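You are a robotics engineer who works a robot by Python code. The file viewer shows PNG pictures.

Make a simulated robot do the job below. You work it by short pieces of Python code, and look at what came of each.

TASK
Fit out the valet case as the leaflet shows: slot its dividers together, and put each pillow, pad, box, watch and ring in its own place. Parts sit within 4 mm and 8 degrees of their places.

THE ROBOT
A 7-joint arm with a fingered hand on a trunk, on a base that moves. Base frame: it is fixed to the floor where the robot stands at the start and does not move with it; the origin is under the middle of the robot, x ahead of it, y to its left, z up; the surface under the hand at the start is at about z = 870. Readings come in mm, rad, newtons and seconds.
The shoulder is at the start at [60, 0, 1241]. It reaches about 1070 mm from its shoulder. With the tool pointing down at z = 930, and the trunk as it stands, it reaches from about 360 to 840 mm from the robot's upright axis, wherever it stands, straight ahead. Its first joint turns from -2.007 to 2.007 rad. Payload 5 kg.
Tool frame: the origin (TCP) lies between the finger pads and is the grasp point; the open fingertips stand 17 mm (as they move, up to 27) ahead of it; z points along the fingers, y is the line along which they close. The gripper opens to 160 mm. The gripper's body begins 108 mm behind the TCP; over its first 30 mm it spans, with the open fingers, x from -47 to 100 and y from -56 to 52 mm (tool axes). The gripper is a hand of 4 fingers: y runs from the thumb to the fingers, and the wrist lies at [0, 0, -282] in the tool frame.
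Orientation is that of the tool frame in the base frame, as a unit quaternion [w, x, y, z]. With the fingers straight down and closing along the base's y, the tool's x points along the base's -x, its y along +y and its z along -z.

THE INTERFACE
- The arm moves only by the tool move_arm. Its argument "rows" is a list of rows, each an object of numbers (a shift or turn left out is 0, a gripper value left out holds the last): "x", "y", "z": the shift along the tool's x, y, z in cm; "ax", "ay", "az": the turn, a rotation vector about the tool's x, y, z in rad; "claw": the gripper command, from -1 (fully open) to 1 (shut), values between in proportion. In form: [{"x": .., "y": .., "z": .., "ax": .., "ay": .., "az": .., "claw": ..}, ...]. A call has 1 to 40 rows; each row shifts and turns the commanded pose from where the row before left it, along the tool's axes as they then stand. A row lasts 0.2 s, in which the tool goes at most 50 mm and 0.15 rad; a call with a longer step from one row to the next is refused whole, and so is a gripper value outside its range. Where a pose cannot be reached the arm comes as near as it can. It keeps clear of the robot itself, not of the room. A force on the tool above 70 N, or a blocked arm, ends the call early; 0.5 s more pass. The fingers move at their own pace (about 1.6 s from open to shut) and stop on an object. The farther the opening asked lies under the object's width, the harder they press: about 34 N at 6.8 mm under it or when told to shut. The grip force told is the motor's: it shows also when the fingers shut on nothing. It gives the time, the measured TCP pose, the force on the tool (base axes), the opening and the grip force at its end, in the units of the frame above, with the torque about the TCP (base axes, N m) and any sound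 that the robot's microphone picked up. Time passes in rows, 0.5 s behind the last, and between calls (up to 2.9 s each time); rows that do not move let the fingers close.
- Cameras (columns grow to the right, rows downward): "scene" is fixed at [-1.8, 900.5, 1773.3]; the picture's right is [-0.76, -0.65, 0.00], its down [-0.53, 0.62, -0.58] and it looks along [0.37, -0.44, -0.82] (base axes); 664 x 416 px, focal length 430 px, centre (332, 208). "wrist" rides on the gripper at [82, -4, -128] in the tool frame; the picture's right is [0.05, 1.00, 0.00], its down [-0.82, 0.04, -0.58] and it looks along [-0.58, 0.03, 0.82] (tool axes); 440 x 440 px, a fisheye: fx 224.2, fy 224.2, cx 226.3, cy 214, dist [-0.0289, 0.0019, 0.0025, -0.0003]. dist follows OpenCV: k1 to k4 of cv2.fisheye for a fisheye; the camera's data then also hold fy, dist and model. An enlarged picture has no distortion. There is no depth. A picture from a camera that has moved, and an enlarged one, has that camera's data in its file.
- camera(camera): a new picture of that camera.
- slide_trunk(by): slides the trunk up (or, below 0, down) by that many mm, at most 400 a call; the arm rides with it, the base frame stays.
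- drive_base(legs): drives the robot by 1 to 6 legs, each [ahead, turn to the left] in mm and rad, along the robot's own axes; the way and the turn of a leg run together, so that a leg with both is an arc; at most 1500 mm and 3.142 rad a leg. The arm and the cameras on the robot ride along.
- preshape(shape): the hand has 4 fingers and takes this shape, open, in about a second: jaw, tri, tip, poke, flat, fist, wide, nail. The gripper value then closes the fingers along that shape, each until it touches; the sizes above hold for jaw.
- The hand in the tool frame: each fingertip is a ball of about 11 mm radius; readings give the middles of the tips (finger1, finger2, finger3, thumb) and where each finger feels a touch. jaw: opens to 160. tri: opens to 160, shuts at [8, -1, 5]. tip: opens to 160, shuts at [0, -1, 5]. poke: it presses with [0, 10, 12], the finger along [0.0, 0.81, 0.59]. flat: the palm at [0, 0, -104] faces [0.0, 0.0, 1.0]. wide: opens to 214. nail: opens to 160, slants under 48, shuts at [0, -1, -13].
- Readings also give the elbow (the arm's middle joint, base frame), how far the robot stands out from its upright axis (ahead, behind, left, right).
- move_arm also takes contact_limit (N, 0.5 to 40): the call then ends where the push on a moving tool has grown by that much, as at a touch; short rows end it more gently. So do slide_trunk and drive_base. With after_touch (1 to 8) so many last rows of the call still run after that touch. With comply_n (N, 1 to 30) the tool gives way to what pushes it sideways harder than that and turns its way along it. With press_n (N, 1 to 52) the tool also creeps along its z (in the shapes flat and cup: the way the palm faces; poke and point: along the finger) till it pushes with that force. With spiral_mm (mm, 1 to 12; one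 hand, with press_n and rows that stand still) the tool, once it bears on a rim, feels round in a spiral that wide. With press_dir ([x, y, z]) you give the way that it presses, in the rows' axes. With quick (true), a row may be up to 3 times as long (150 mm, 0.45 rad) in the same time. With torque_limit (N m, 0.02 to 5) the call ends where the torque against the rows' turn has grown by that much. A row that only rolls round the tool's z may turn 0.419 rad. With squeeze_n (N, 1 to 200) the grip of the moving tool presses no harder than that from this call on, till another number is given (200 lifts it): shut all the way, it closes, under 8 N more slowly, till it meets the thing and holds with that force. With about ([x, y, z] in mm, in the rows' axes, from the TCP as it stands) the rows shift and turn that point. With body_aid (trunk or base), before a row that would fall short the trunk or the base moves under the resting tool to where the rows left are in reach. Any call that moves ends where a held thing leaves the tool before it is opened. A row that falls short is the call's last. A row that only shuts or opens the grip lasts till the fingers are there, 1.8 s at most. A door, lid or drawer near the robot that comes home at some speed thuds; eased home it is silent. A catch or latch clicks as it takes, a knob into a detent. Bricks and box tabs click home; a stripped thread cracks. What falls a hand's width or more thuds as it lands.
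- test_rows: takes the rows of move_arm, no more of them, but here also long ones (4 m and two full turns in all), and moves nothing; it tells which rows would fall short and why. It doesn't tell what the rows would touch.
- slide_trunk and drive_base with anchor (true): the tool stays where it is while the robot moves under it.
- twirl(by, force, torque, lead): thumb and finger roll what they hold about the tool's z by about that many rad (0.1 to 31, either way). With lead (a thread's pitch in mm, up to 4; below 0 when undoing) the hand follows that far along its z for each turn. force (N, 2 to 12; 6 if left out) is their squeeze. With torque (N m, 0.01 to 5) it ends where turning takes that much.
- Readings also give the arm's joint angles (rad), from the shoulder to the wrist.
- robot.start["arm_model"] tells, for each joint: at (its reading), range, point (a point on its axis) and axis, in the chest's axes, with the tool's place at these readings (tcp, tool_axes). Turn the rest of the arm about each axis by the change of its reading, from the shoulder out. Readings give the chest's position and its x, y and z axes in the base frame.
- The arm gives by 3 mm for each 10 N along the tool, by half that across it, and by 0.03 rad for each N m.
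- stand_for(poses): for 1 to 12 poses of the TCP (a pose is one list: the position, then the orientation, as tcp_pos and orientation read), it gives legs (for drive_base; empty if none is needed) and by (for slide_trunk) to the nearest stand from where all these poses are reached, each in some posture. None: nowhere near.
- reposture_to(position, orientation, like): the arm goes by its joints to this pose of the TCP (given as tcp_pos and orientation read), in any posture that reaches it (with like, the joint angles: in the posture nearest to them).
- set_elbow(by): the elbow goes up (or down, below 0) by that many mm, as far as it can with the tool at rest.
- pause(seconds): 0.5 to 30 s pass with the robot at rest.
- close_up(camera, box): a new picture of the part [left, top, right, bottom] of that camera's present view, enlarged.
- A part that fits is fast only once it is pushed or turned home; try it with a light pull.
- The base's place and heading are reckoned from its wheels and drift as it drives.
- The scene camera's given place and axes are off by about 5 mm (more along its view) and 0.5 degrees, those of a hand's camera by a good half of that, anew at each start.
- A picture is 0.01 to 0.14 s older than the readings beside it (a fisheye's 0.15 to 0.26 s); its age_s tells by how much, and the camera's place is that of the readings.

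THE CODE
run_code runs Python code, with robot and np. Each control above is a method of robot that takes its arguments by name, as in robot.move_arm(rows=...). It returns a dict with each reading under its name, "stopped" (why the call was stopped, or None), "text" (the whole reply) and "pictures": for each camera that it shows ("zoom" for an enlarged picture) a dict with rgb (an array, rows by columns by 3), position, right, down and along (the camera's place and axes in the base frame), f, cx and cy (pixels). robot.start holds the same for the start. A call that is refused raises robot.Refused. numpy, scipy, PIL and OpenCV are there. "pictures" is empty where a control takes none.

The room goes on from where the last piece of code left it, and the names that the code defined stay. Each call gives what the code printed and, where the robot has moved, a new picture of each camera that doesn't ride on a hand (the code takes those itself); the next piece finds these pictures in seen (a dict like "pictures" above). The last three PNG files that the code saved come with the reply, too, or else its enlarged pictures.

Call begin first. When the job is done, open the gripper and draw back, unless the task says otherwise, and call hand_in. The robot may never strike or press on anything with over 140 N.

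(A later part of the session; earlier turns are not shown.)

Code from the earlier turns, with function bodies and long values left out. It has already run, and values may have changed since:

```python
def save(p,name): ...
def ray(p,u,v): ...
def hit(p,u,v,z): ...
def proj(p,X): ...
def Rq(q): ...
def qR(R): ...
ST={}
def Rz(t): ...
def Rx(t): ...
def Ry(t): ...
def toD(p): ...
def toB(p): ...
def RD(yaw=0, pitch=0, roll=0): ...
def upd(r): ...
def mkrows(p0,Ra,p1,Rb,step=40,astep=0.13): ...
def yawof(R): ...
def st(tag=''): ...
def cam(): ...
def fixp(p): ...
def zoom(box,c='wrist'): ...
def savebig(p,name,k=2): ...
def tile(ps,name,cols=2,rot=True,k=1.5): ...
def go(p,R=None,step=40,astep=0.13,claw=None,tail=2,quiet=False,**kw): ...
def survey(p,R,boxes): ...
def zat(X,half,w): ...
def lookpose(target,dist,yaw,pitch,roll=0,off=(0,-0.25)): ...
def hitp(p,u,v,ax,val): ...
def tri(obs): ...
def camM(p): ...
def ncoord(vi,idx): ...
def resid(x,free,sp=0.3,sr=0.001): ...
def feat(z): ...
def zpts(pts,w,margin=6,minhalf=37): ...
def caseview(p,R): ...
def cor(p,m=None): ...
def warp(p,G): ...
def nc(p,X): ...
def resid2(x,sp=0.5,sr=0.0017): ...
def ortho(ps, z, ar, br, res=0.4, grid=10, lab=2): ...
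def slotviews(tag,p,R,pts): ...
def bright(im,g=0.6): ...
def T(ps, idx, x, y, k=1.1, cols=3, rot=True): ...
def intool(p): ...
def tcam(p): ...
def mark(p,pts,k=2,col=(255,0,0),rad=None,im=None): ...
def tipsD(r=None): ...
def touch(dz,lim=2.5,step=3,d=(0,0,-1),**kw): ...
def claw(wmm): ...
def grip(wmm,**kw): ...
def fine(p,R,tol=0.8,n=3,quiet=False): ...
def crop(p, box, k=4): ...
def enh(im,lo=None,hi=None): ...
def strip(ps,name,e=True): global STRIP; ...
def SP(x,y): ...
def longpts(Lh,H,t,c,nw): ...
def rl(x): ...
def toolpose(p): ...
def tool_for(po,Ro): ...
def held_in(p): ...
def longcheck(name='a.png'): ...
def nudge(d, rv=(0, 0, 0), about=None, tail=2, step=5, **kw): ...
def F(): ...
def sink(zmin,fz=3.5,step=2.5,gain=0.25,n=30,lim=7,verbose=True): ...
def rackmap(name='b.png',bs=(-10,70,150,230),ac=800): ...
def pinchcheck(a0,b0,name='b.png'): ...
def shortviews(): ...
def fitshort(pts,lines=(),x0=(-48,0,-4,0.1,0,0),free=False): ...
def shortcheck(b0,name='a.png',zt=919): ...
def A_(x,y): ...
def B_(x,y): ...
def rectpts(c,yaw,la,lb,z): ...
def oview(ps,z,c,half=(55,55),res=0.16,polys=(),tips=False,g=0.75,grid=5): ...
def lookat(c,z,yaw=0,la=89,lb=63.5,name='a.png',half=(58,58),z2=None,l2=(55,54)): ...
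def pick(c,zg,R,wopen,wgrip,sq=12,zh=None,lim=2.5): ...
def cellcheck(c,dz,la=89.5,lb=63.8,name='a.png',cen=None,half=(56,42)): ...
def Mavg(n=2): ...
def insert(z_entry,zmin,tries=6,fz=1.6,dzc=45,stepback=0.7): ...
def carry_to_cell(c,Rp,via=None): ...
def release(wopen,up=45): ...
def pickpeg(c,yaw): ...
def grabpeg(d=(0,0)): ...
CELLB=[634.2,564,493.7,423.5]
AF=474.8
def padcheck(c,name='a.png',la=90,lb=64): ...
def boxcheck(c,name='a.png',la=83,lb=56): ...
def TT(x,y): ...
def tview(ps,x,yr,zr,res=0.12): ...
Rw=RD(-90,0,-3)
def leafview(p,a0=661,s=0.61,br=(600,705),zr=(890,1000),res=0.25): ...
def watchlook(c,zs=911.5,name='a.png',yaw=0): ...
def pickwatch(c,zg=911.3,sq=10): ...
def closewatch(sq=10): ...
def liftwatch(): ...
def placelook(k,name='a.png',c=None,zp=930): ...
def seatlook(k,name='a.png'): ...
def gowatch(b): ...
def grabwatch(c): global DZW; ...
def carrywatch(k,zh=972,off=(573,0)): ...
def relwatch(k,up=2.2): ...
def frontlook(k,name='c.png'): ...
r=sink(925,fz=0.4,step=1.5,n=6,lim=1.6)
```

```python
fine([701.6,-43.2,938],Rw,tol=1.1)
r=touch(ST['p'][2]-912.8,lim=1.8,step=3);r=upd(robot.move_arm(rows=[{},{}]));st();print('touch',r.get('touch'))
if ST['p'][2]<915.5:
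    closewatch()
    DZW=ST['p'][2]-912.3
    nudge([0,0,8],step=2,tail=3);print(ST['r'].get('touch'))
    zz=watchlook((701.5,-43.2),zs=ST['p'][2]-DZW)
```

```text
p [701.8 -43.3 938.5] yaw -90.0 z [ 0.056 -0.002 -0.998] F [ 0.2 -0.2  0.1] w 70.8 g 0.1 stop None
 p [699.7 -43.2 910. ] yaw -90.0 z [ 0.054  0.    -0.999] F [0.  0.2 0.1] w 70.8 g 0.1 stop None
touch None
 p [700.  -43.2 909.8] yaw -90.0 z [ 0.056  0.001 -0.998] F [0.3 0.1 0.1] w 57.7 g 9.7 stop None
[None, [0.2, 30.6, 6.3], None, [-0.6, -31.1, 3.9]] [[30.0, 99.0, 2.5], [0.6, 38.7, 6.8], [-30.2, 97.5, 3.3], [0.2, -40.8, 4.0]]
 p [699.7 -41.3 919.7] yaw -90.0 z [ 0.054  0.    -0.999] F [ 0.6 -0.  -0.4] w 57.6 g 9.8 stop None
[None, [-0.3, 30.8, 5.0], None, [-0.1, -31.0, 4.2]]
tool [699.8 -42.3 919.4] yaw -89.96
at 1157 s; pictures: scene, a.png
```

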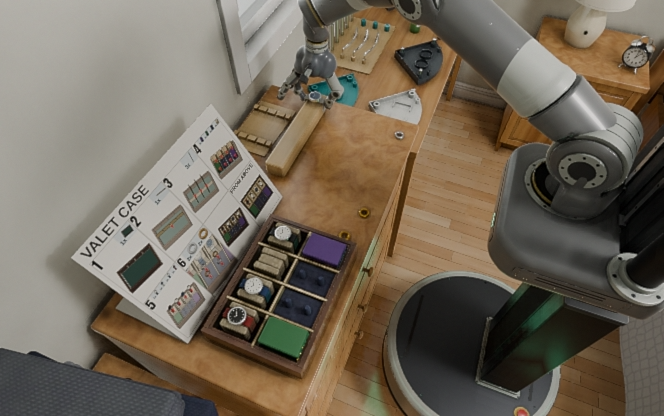

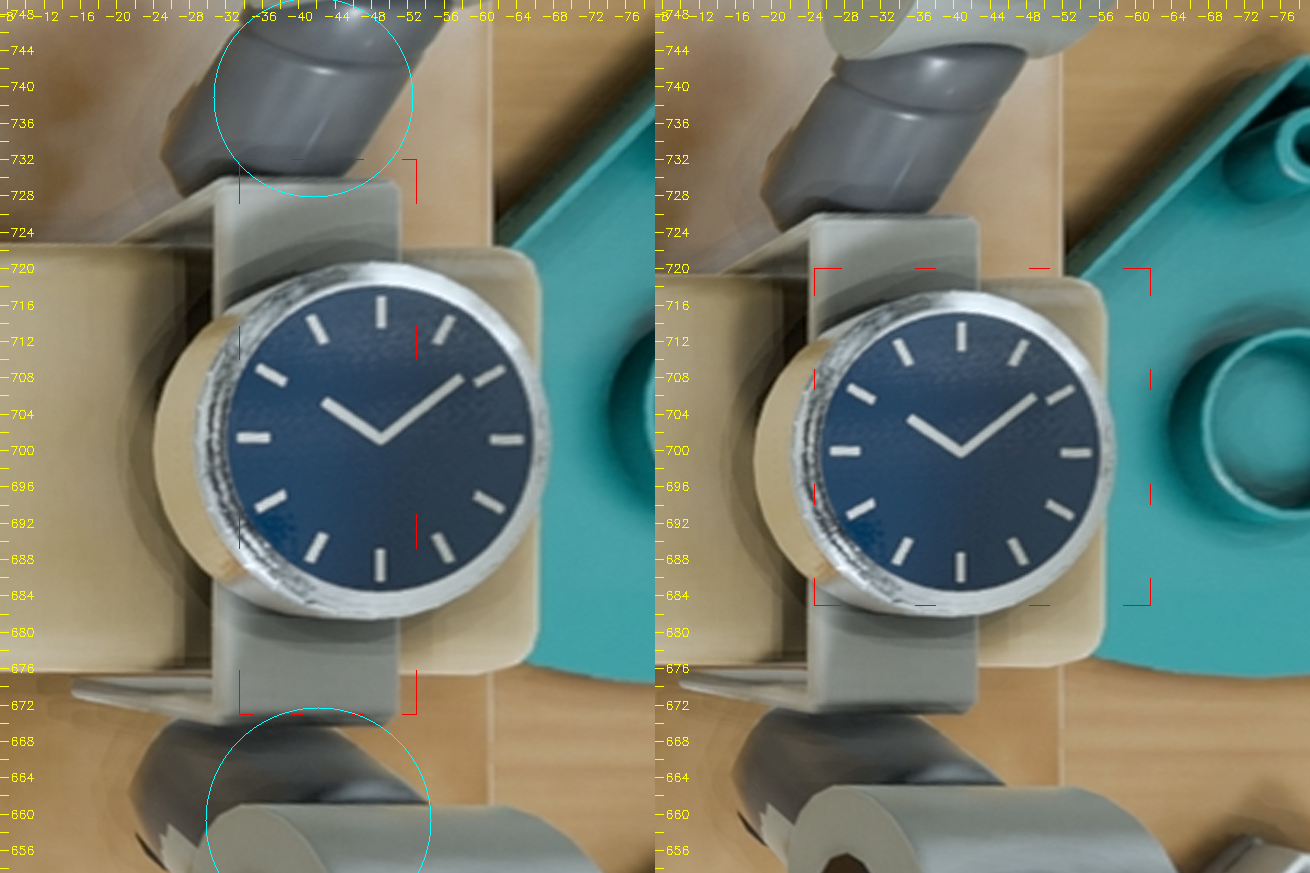

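```python
DZW=-0.8
if liftwatch():
    carrywatch(2,zh=968,off=(573,-1))
    w,zz=placelook(2)
```

```text
p [699.8 -43.4 954.2] yaw -90.0 z [ 0.056 -0.002 -0.998] F [ 0.2  0.  -0.7] w 57.6 g 9.9 stop None
[None, [-0.1, 30.7, 5.8], None, [-0.8, -31.0, 4.1]]
[None, [-0.7, 30.8, 5.8], None, [0.3, -30.7, 4.5]]
 p [572.3 493.4 966.8] yaw -90.1 z [ 0.054 -0.003 -0.999] F [-0.3 -0.2 -0.7] w 57.6 g 9.8 stop None
tool [572.8 492.3 967.9] yaw -90.17 strap top 968.7 leg bottom 933.7
at 1172 s; pictures: scene, a.png
```

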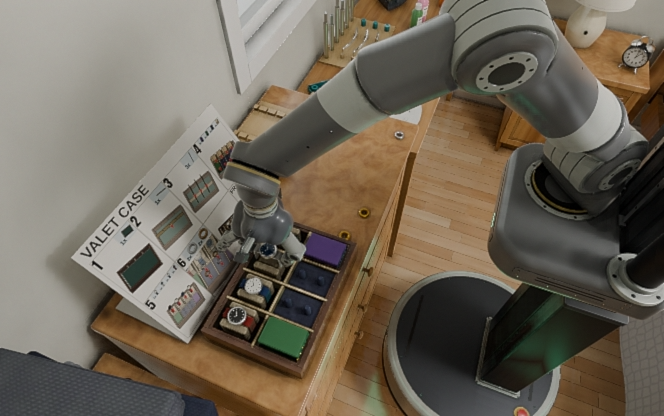

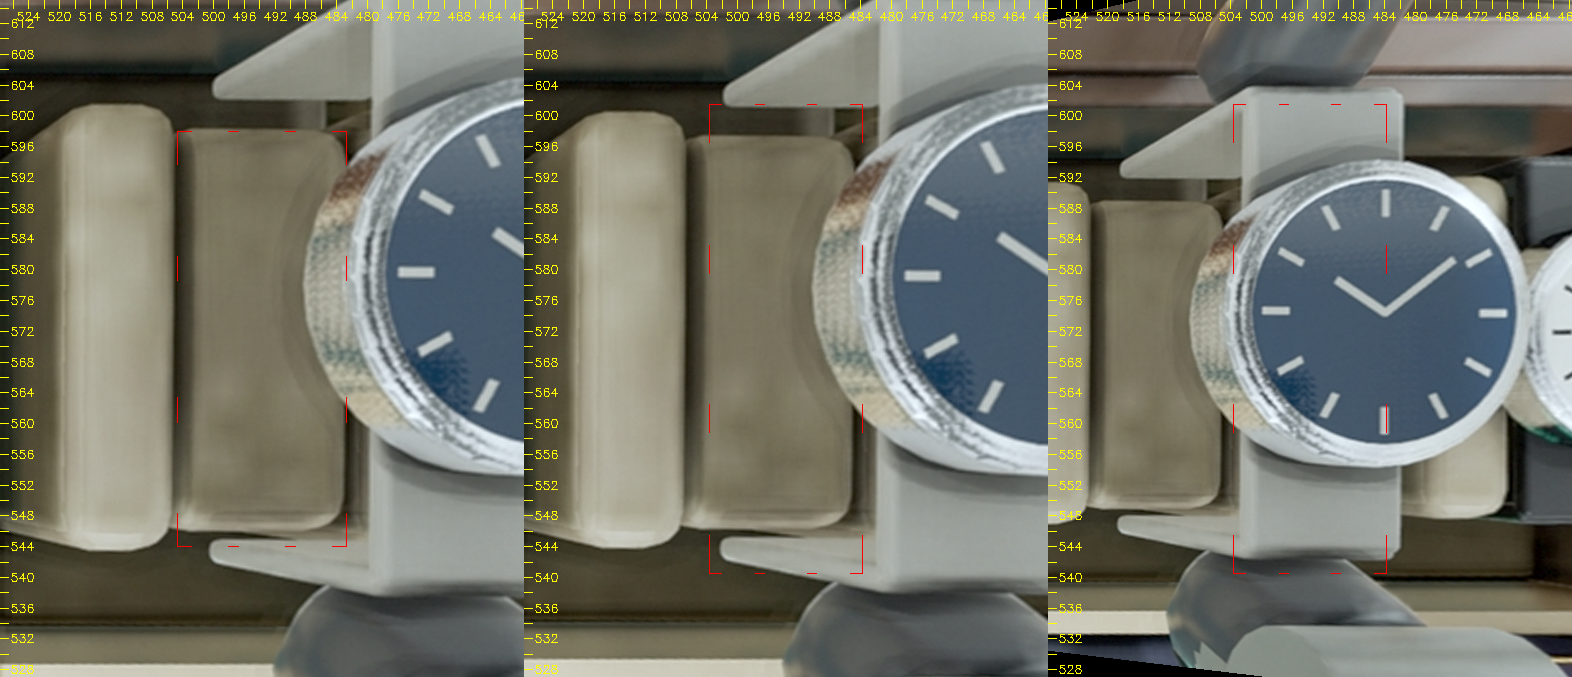

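```python
nudge([-0.6,1.3,0],quiet=True)
r=sink(925,fz=0.3,step=2,n=22,lim=1.6)
st();print(r.get('touch'))
w,zz=placelook(2)
```

```text
[572.8 493.7 964.7] [-0.3  0.  -0.7] [-0.01 -0.01  0.  ] 57.6 
[572.  494.9 963.5] [ 0.1  0.1 -0.5] [-0.02 -0.03 -0.03] 57.6 
[572.4 494.  960.3] [ 0.  -0.2 -0.5] [0.02 0.02 0.03] 57.6 
[571.9 492.8 959. ] [-0.3 -0.2 -0.5] [ 0.03 -0.02  0.  ] 57.6 
[572.7 492.9 958. ] [ 0.   0.1 -0.7] [0.04 0.01 0.02] 57.6 
[572.1 493.  956.9] [-0.  -0.2 -0.9] [ 0.03  0.01 -0.03] 57.6 
[572.8 494.6 954.1] [ 0.3 -0.  -0.6] [-0.   -0.01  0.01] 57.6 
[572.7 493.6 953. ] [ 0.1  0.2 -0.6] [-0.01  0.    0.02] 57.6 
[573.3 493.4 950.7] [ 0.4 -0.1 -0.8] [ 0.04 -0.01  0.02] 57.6 
[573.8 493.3 947.7] [ 0.1  0.1 -0.7] [-0.05  0.01 -0.03] 57.6 
[571.7 495.  945. ] [-0.1 -0.  -0.6] [0.01 0.03 0.03] 57.6 
[572.2 492.7 943.3] [-0.3 -0.  -0.6] [ 0.04 -0.   -0.01] 57.6 
[572.4 494.  942.9] [-0.  -0.3 -0.6] [ 0.01 -0.03  0.  ] 57.6 
[571.  493.5 939.8] [ 0.1 -0.1 -0.8] [ 0.01 -0.    0.  ] 57.6 
[572.5 493.9 938. ] [0.9 0.1 0.5] [ 0.03  0.01 -0.02] 57.4 
 p [572.5 493.9 938. ] yaw -90.1 z [ 0.054  0.    -0.999] F [0.9 0.1 0.5] w 57.4 g 10.0 stop None
[None, [-0.2, 31.3, 6.0], None, [-1.0, -33.6, 4.5]]
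tool [573.  493.5 937.4] yaw -90.12 strap top 938.2 leg bottom 903.2
at 1188 s; pictures: scene, a.png
```

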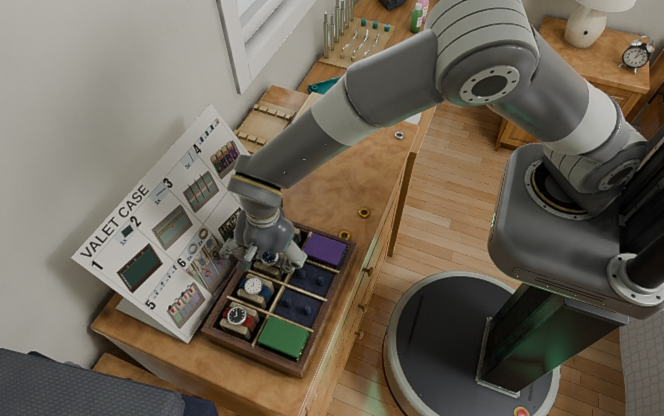

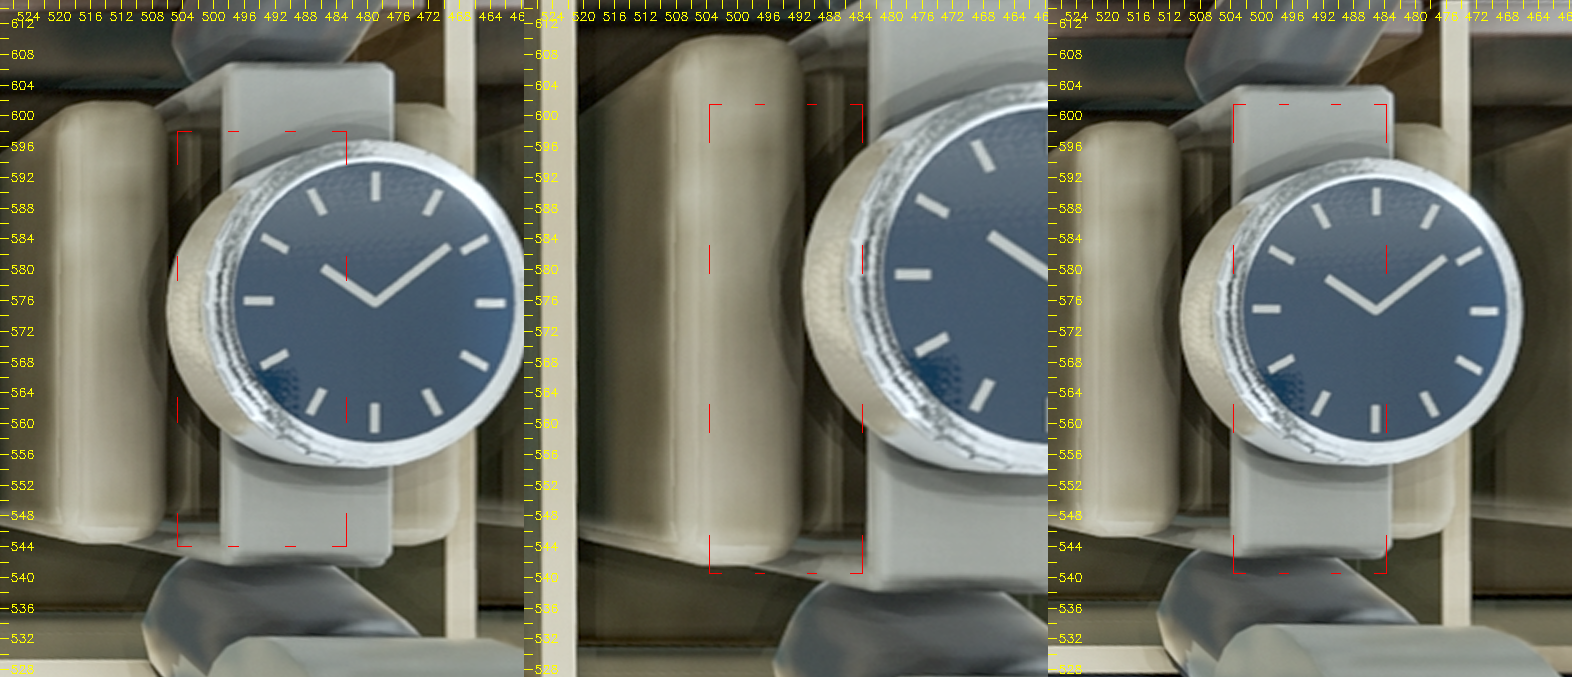

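```python
zz=relwatch(2,up=1.2)
```

```text
p [573.8 491.6 939.6] yaw -90.0 z [ 0.056  0.001 -0.998] F [1.6 0.4 0.3] w 64.7 g 0.0 stop None
[None, None, None, [-7.2, -48.4, 15.2]]
 p [575.1 493.6 979.2] yaw -90.0 z [ 0.057 -0.    -0.998] F [-0.  -0.5 -0.2] w 63.8 g 0.1 stop None
at 1193 s; pictures: scene, a.png, b.png
```

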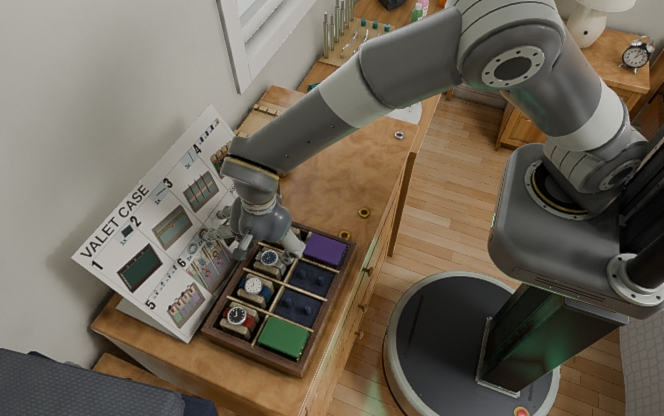

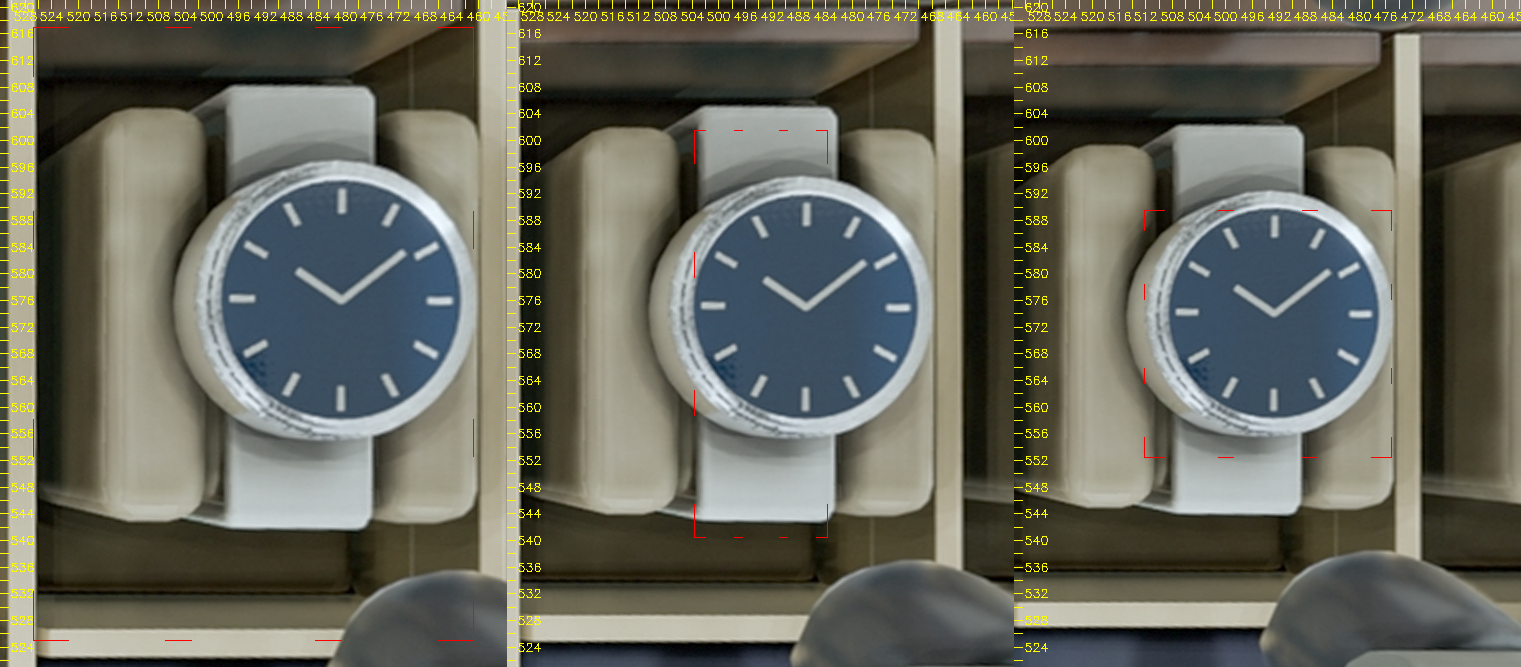

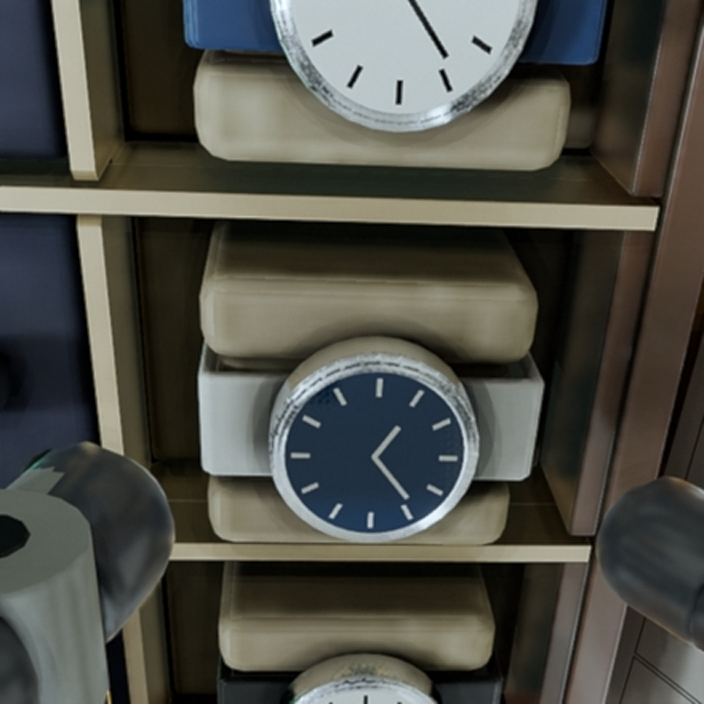

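```python
go([550,500,1030],Rw,step=15,quiet=True,tail=0)
go([530,480,1030],RD(-45,0,0),step=15,quiet=True,tail=0)
upd(robot.preshape(shape='jaw'))
def topbox(k,zt=1010):
    c=(AF,CELLB[k])
    go([AF+78,CELLB[k]+4,zt],RD(0,0,0),step=20,tail=3)
    w=cam();W=cor(w)
    zz=zpts(rectpts(c,0,110,84,925),W,minhalf=20)
    return [oview([zz],z,c,(56,42),res=0.16,polys=[rectpts(c,0,l1,l2,z)],g=0.7,grid=2) for z,l1,l2 in((919,92,66),(929,83,56))]
tile(topbox(3),'b.png',rot=False,k=1)
tile(topbox(0),'a.png',rot=False,k=1)
```

```text
p [ 552.6  425.1 1008.7] yaw 0.3 z [-0.002  0.    -1.   ] F [-0.  -0.3  0.1] w 159.7 g 0.1 stop None
 p [ 553.   642.2 1013.4] yaw 0.0 z [ 0.002 -0.    -1.   ] F [0.2 0.1 0.3] w 159.7 g 0.1 stop None
at 1202 s; pictures: scene, b.png, a.png
```

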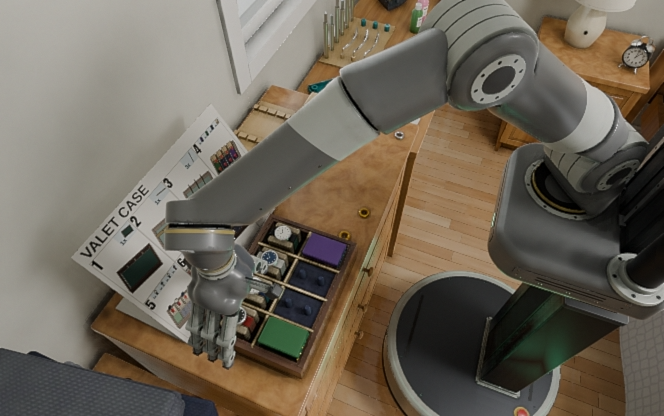

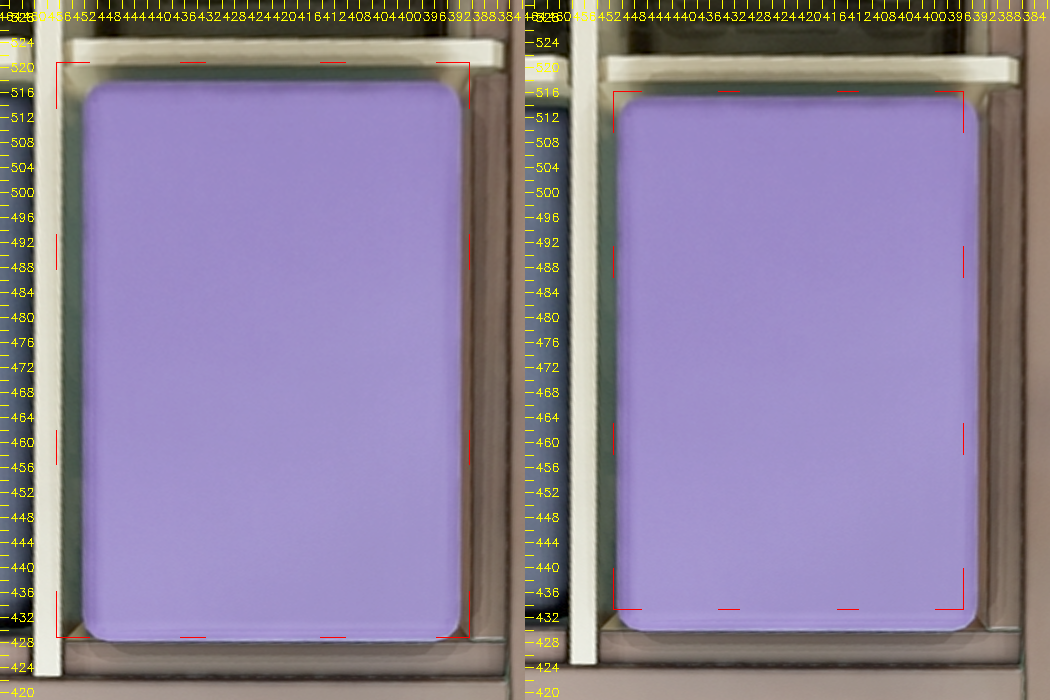

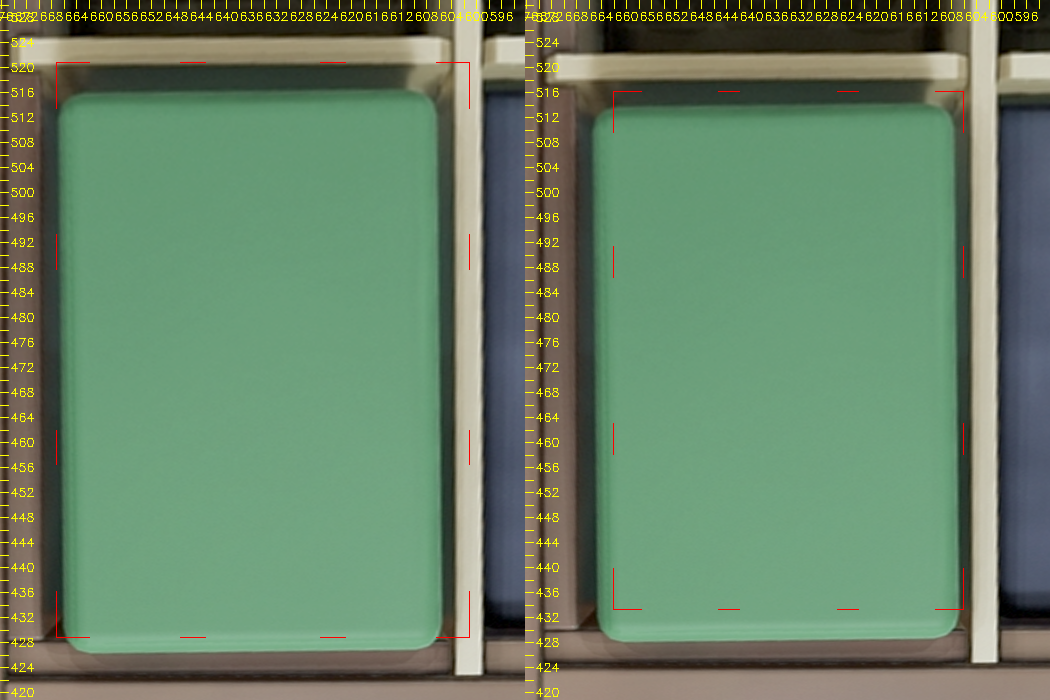

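```python
grip(90);grip(64)
Rp=RD(0,0,-2)
go([474,636,990],Rp,step=20,quiet=True);fine([472.5,636,955],Rp,tol=1.2)
r=touch(22,lim=1.3,step=2);r=upd(robot.move_arm(rows=[{},{}]));st();print(r.get('touch'))
DZ=ST['p'][2]-883
w,zz=boxcheck((AF,CELLB[0]),la=84,lb=57)
```

```text
p [471.4 634.1 952.5] yaw 0.1 z [ 0.011  0.033 -0.999] F [ 0.2 -0.4  0.2] w 64.3 g 0.2 stop None
 p [472.4 635.2 938.2] yaw -0.1 z [ 0.008  0.035 -0.999] F [-0.3  0.2  1. ] w 64.3 g 0.1 stop stopped in row 10: the force on the tool changed by as much as was asked; the commanded pose now lies on the row's line, as far along as the tool got
 p [473.6 633.8 936.9] yaw -0.1 z [ 0.008  0.035 -0.999] F [-0.2  0.2  0.7] w 64.3 g 0.1 stop None
[[37.0, 43.1, 19.9], None, None, None]
tool [472.2 633.1 937.5] yaw 0.01 top 932.1
at 1213 s; pictures: scene, a.png
```

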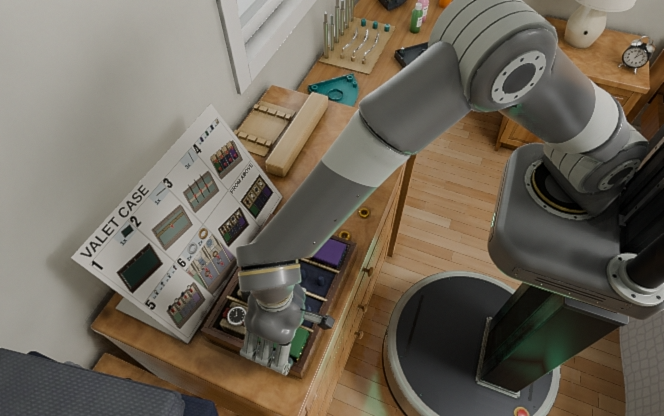

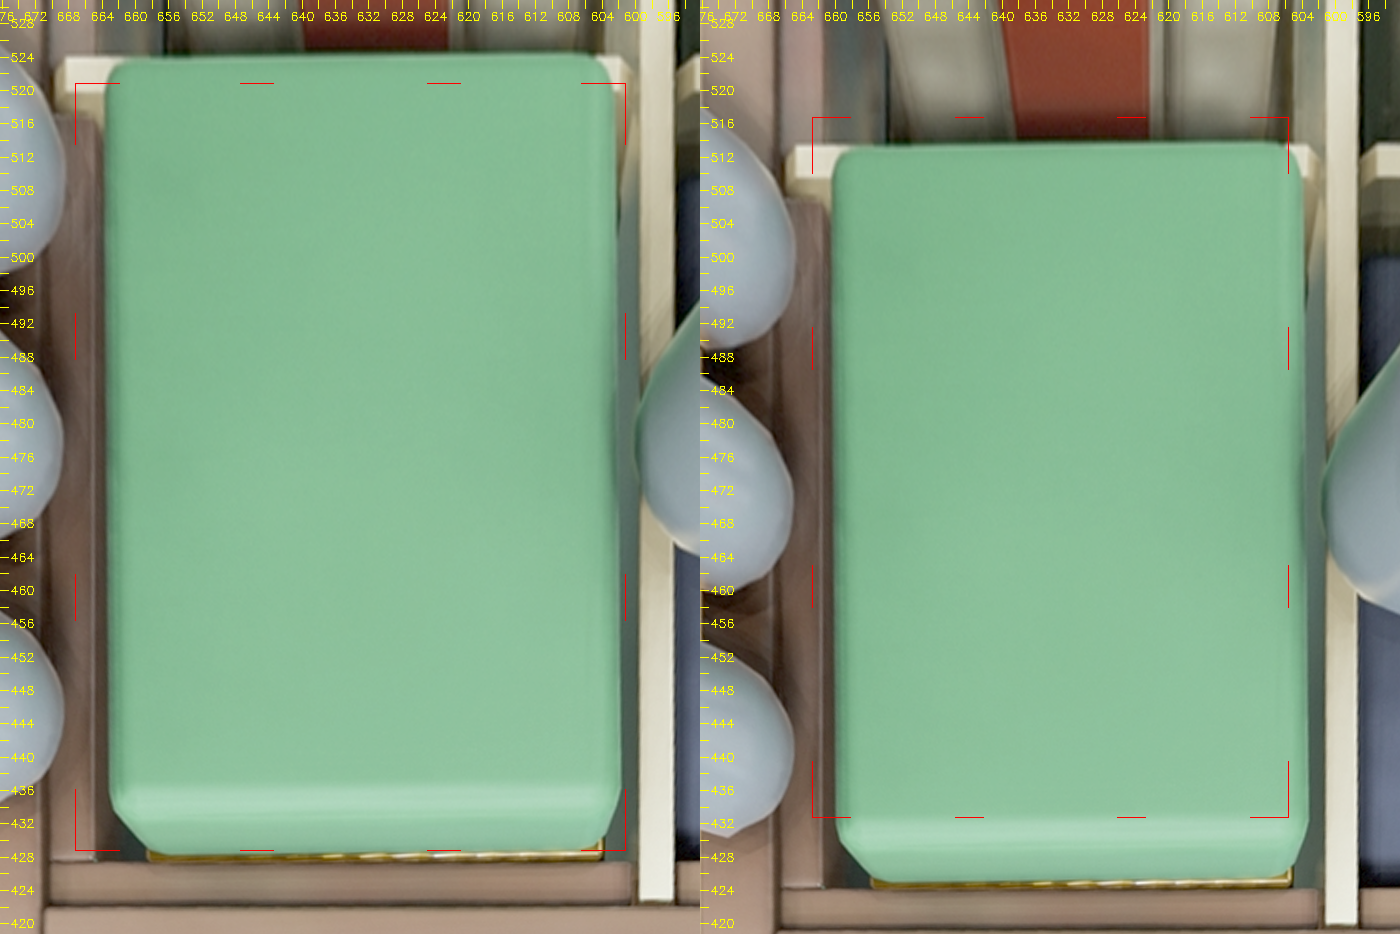

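```python
nudge([0,-1.1,0.4],quiet=True)
r=upd(robot.move_arm(rows=[dict(claw=claw(60)),{},dict(claw=claw(57)),{},dict(claw=claw(52)),{},{},{}],squeeze_n=6));st();print(r.get('touch'))
r=nudge([2.6,0,0],step=1,tail=3);print(r.get('touch'))
w,zz=boxcheck((AF,CELLB[0]),la=84,lb=57)
```

```text
p [473.6 633.8 936.5] yaw 0.0 z [ 0.008  0.035 -0.999] F [0.  0.3 0.5] w 55.1 g 5.7 stop None
[[30.4, 28.5, 5.6], [0.1, 28.7, 6.1], [-30.2, 29.0, 5.2], [0.3, -28.9, 4.2]]
 p [475.5 634.3 938. ] yaw 0.0 z [ 0.008  0.035 -0.999] F [-0.3 -0.3 -0.2] w 55.0 g 5.7 stop None
[[31.0, 30.6, 8.3], [0.4, 29.5, 6.6], [-30.0, 28.7, 6.1], [0.0, -28.7, 5.2]]
tool [474.8 634.7 938.3] yaw 0.05 top 932.9
at 1217 s; pictures: scene, a.png
```

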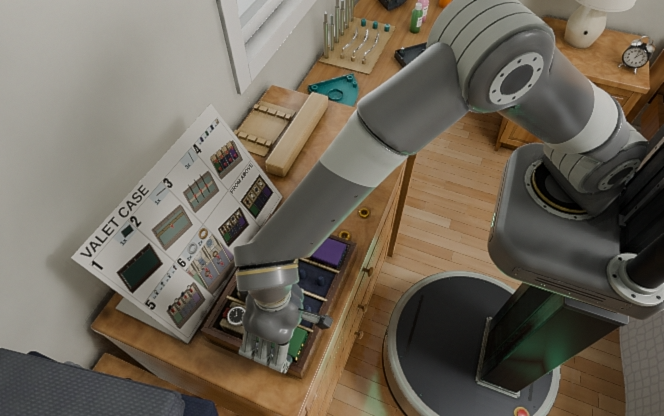

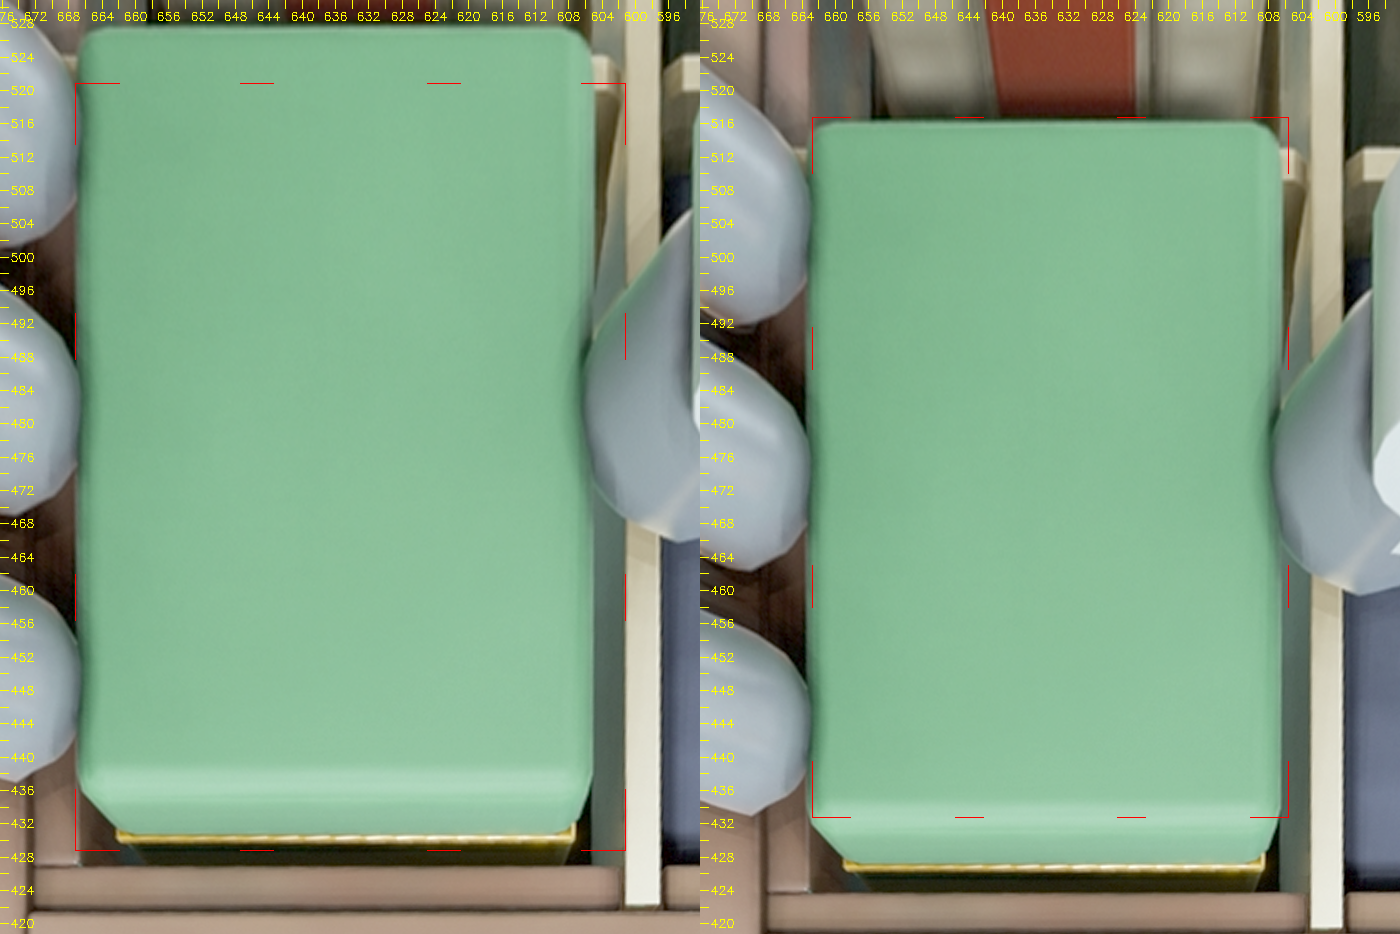

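```python
nudge([0,-0.6,0],quiet=True)
r=upd(robot.move_arm(rows=[dict(claw=claw(57)),{},{},dict(claw=claw(62)),{},{}]));st();print(r.get('touch'))
nudge([0,0,50],step=8)
tile(topbox(0),'a.png',rot=False,k=1)
go([520,480,1020],RD(-90,0,0),step=20,quiet=True,tail=0)
Rp=RD(-180,0,-2)
go([476,421.5,1000],Rp,step=20,quiet=True);fine([475,421,955],Rp,tol=1.2)
r=touch(22,lim=1.3,step=2);r=upd(robot.move_arm(rows=[{},{}]));st();print(r.get('touch'))
DZ=ST['p'][2]-883
w,zz=boxcheck((AF,CELLB[3]),name='b.png',la=84,lb=57)
```

```text
p [475.2 635.5 939.3] yaw 0.0 z [ 0.008  0.035 -0.999] F [ 0.1 -0.2 -0.4] w 61.4 g 0.0 stop None
None
 p [475.  633.8 987.6] yaw 0.0 z [ 0.008  0.035 -0.999] F [-0.2 -0.3 -0.2] w 61.3 g 0.0 stop None
 p [ 552.2  638.5 1009.7] yaw 0.0 z [-0.    -0.002 -1.   ] F [ 0.4 -0.1  0.1] w 61.3 g 0.0 stop None
 p [474.5 421.6 953.9] yaw 179.8 z [ 0.002 -0.039 -0.999] F [ 0.3 -0.2  0.2] w 61.3 g 0.2 stop None
 p [474.3 421.7 937. ] yaw 179.8 z [ 0.004 -0.041 -0.999] F [-0.5  0.4  0.6] w 62.0 g 0.0 stop stopped in row 10: the force on the tool changed by as much as was asked; the commanded pose now lies on the row's line, as far along as the tool got
 p [474.3 421.7 937. ] yaw 179.8 z [ 0.002 -0.041 -0.999] F [-0.1  0.1  0.5] w 62.0 g 0.1 stop None
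[[27.0, 41.6, 19.4], None, None, None]
tool [474.4 422.2 936.7] yaw 179.91 top 931.2
at 1236 s; pictures: scene, a.png, b.png
```

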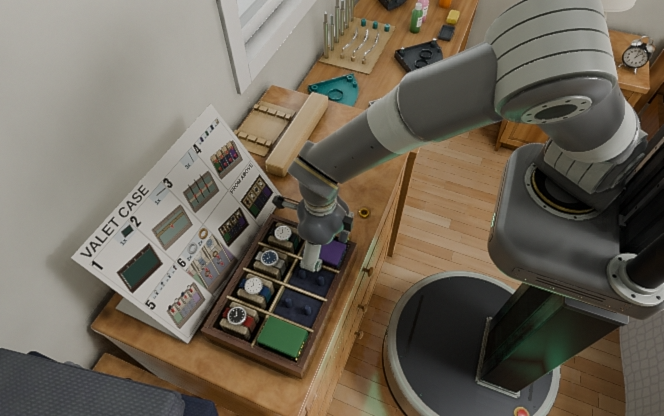

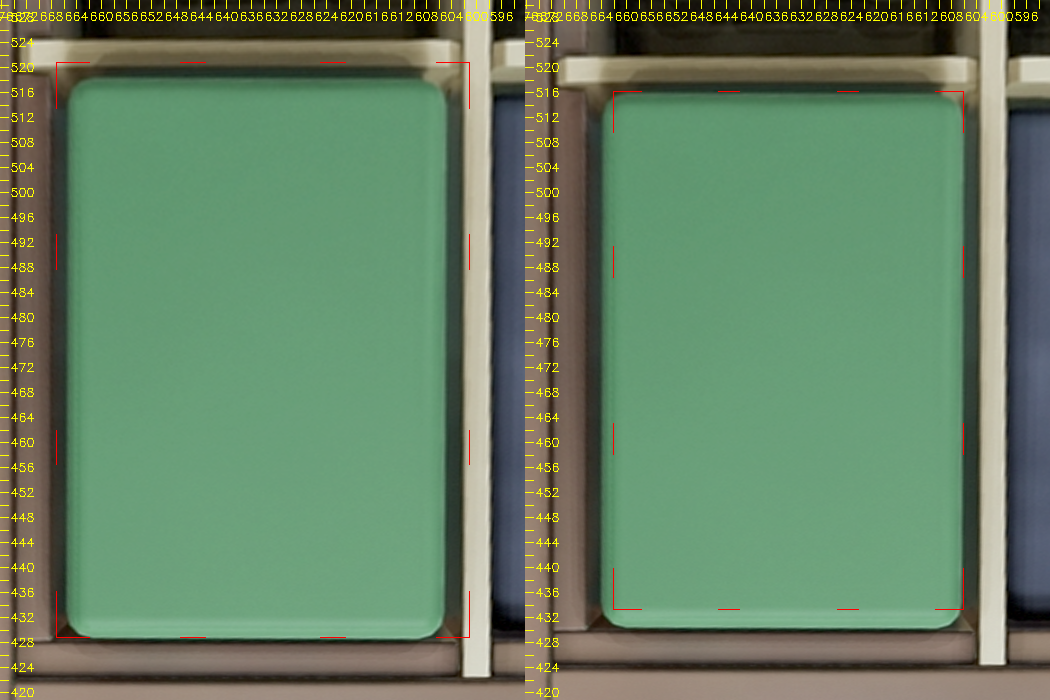

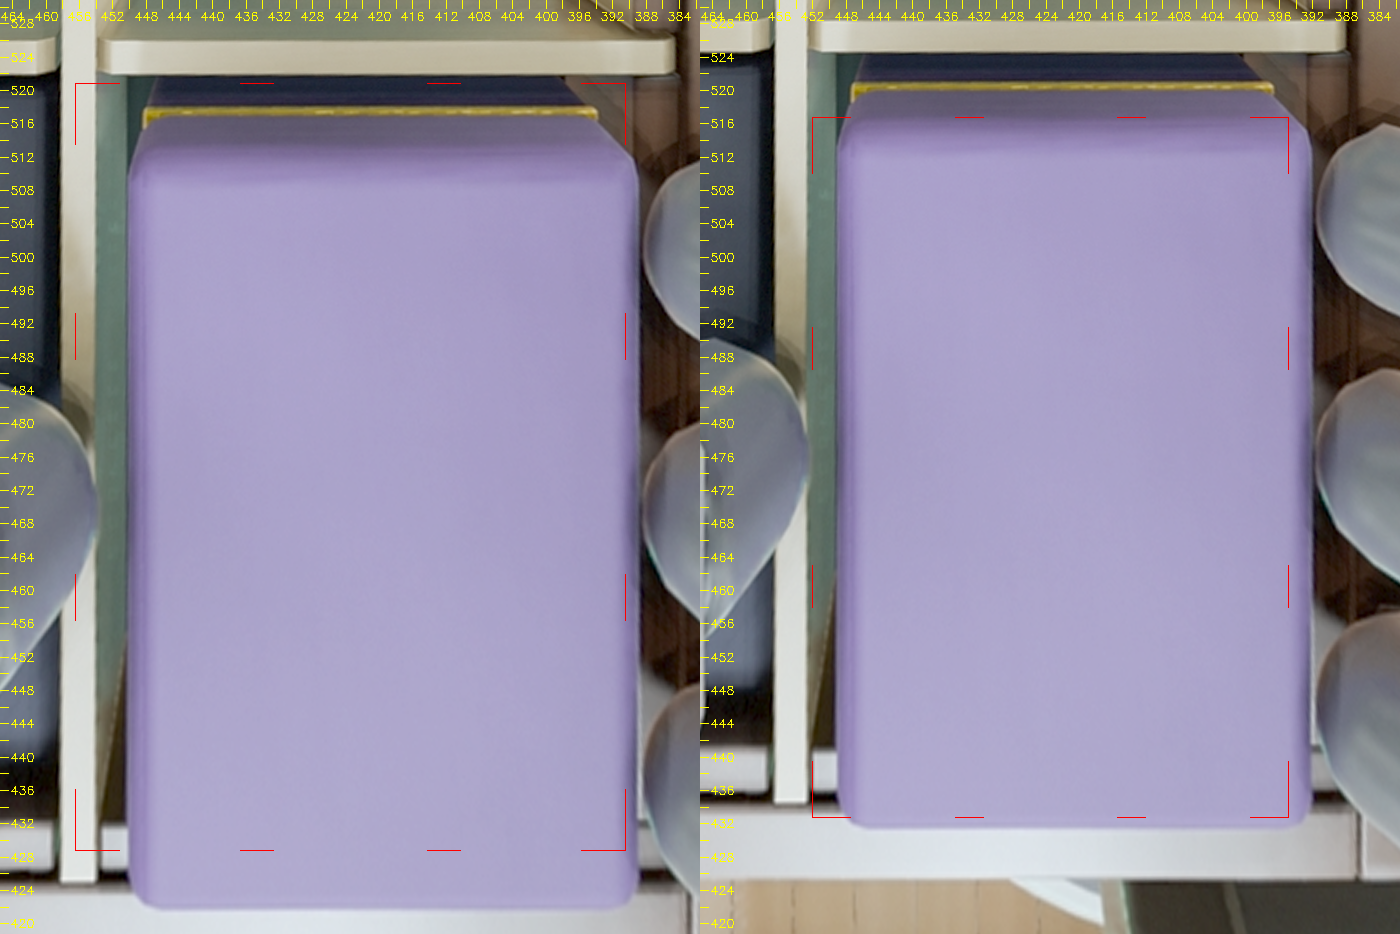

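```python
nudge([0,-0.3,0.4],quiet=True)
r=upd(robot.move_arm(rows=[dict(claw=claw(58)),{},dict(claw=claw(55)),{},dict(claw=claw(52)),{},{},{}],squeeze_n=6));st();print(r.get('touch'))
r=nudge([2.2,0,0],step=1,tail=3);print(r.get('touch'))
w,zz=boxcheck((AF,CELLB[3]),name='b.png',la=84,lb=57)
```

```text
p [474.3 421.6 937.2] yaw 179.8 z [ 0.002 -0.041 -0.999] F [-0.  -0.3  0.9] w 54.7 g 6.2 stop None
[[29.8, 28.6, 5.9], [0.1, 29.3, 5.9], [-30.0, 28.8, 6.1], [0.4, -28.4, 4.9]]
 p [478.2 423.3 936.7] yaw 179.8 z [ 0.002 -0.041 -0.999] F [-1.   0.7  2.4] w 54.7 g 6.1 stop None
[[30.1, 29.0, 5.5], [0.1, 28.5, 6.0], [-30.1, 29.1, 5.4], [-0.6, -29.0, 5.4]]
tool [475.5 422.3 935.8] yaw -179.99 top 930.3
at 1240 s; pictures: scene, b.png
```

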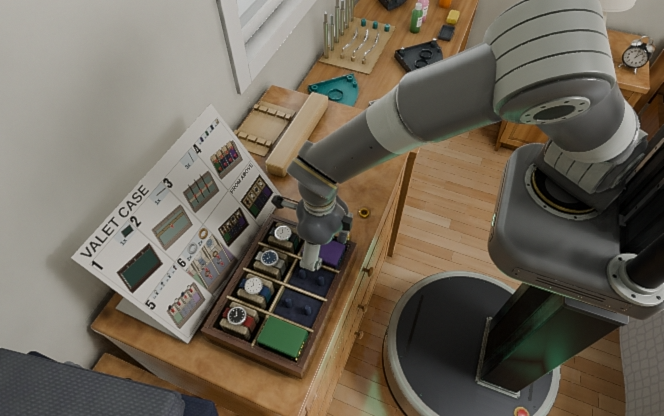

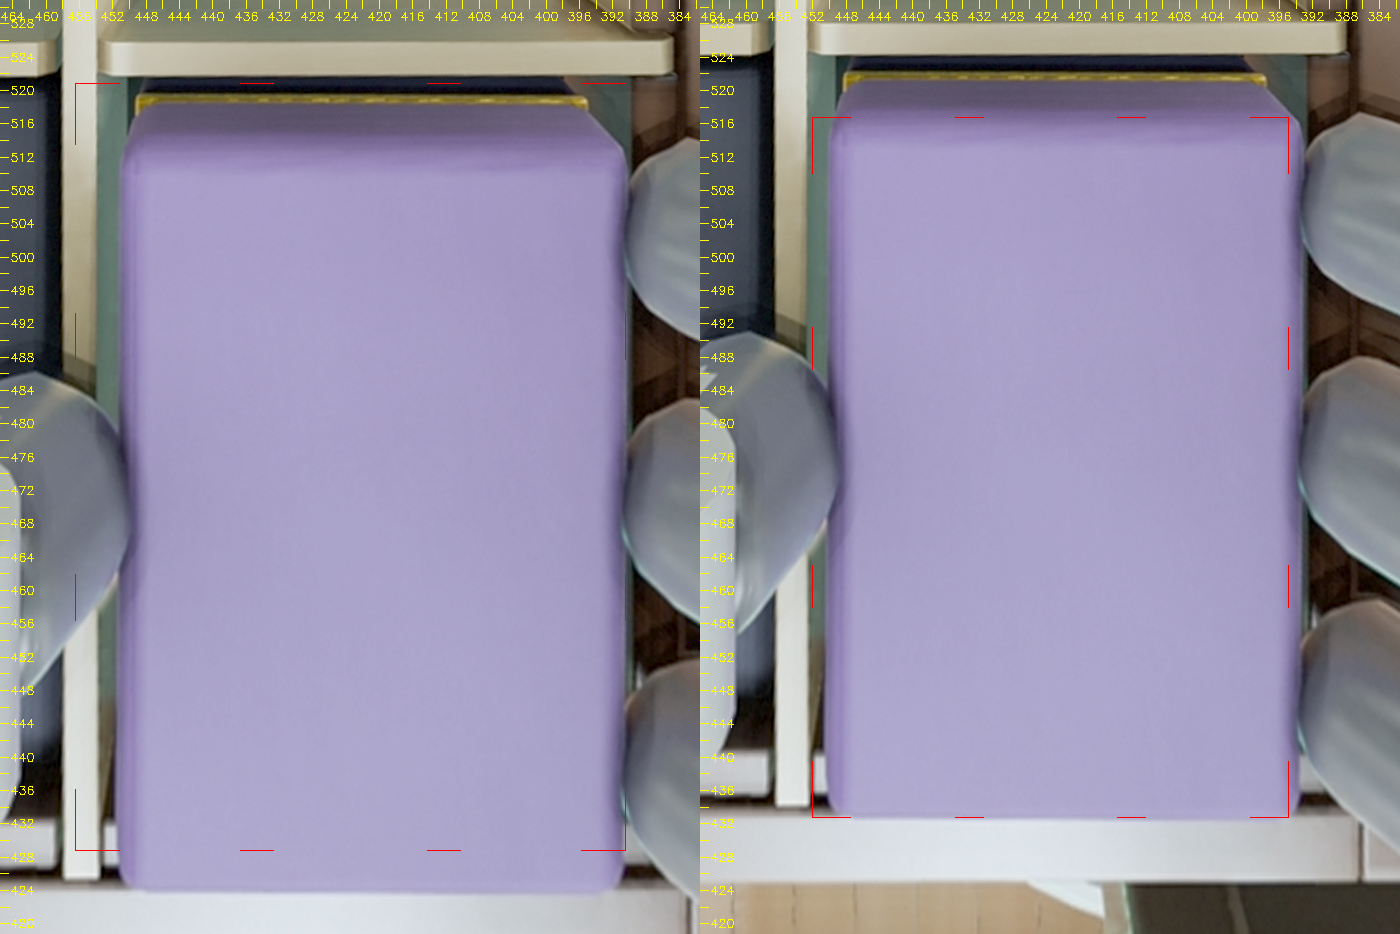

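```python
r=nudge([0.3,-0.4,1.0],step=1,tail=3)
r=upd(robot.move_arm(rows=[dict(claw=claw(57)),{},{},dict(claw=claw(62)),{},{}]));st();print(r.get('touch'))
nudge([0,0,60],step=8)
go([510,423,1020],RD(-90,0,0),step=20,quiet=True,tail=0)
tile(topbox(3),'a.png',rot=False,k=1)
w=cam();W=cor(w)
RZ=[zat([457,337,874],22,W),zat([437,257,874],22,W)]
tile(RZ,'b.png',k=1.3)
```

```text
p [477.2 421.6 935.6] yaw 179.8 z [ 0.002 -0.039 -0.999] F [-0.2  0.9  0.9] w 54.5 g 5.6 stop None
 p [477.4 421.3 935.6] yaw 179.8 z [ 0.002 -0.041 -0.999] F [-0.1  0.3  0.7] w 61.5 g 0.1 stop None
[None, [-2.5, 43.3, 19.2], None, None]
 p [476.8 421.8 997.7] yaw 179.8 z [ 0.002 -0.039 -0.999] F [-0.2 -0.4  0.8] w 61.4 g 0.1 stop None
 p [ 553.7  428.5 1009.7] yaw 0.3 z [-0.002 -0.002 -1.   ] F [ 0.2 -0.2 -0.2] w 61.4 g 0.1 stop None
at 1251 s; pictures: scene, a.png, b.png
```

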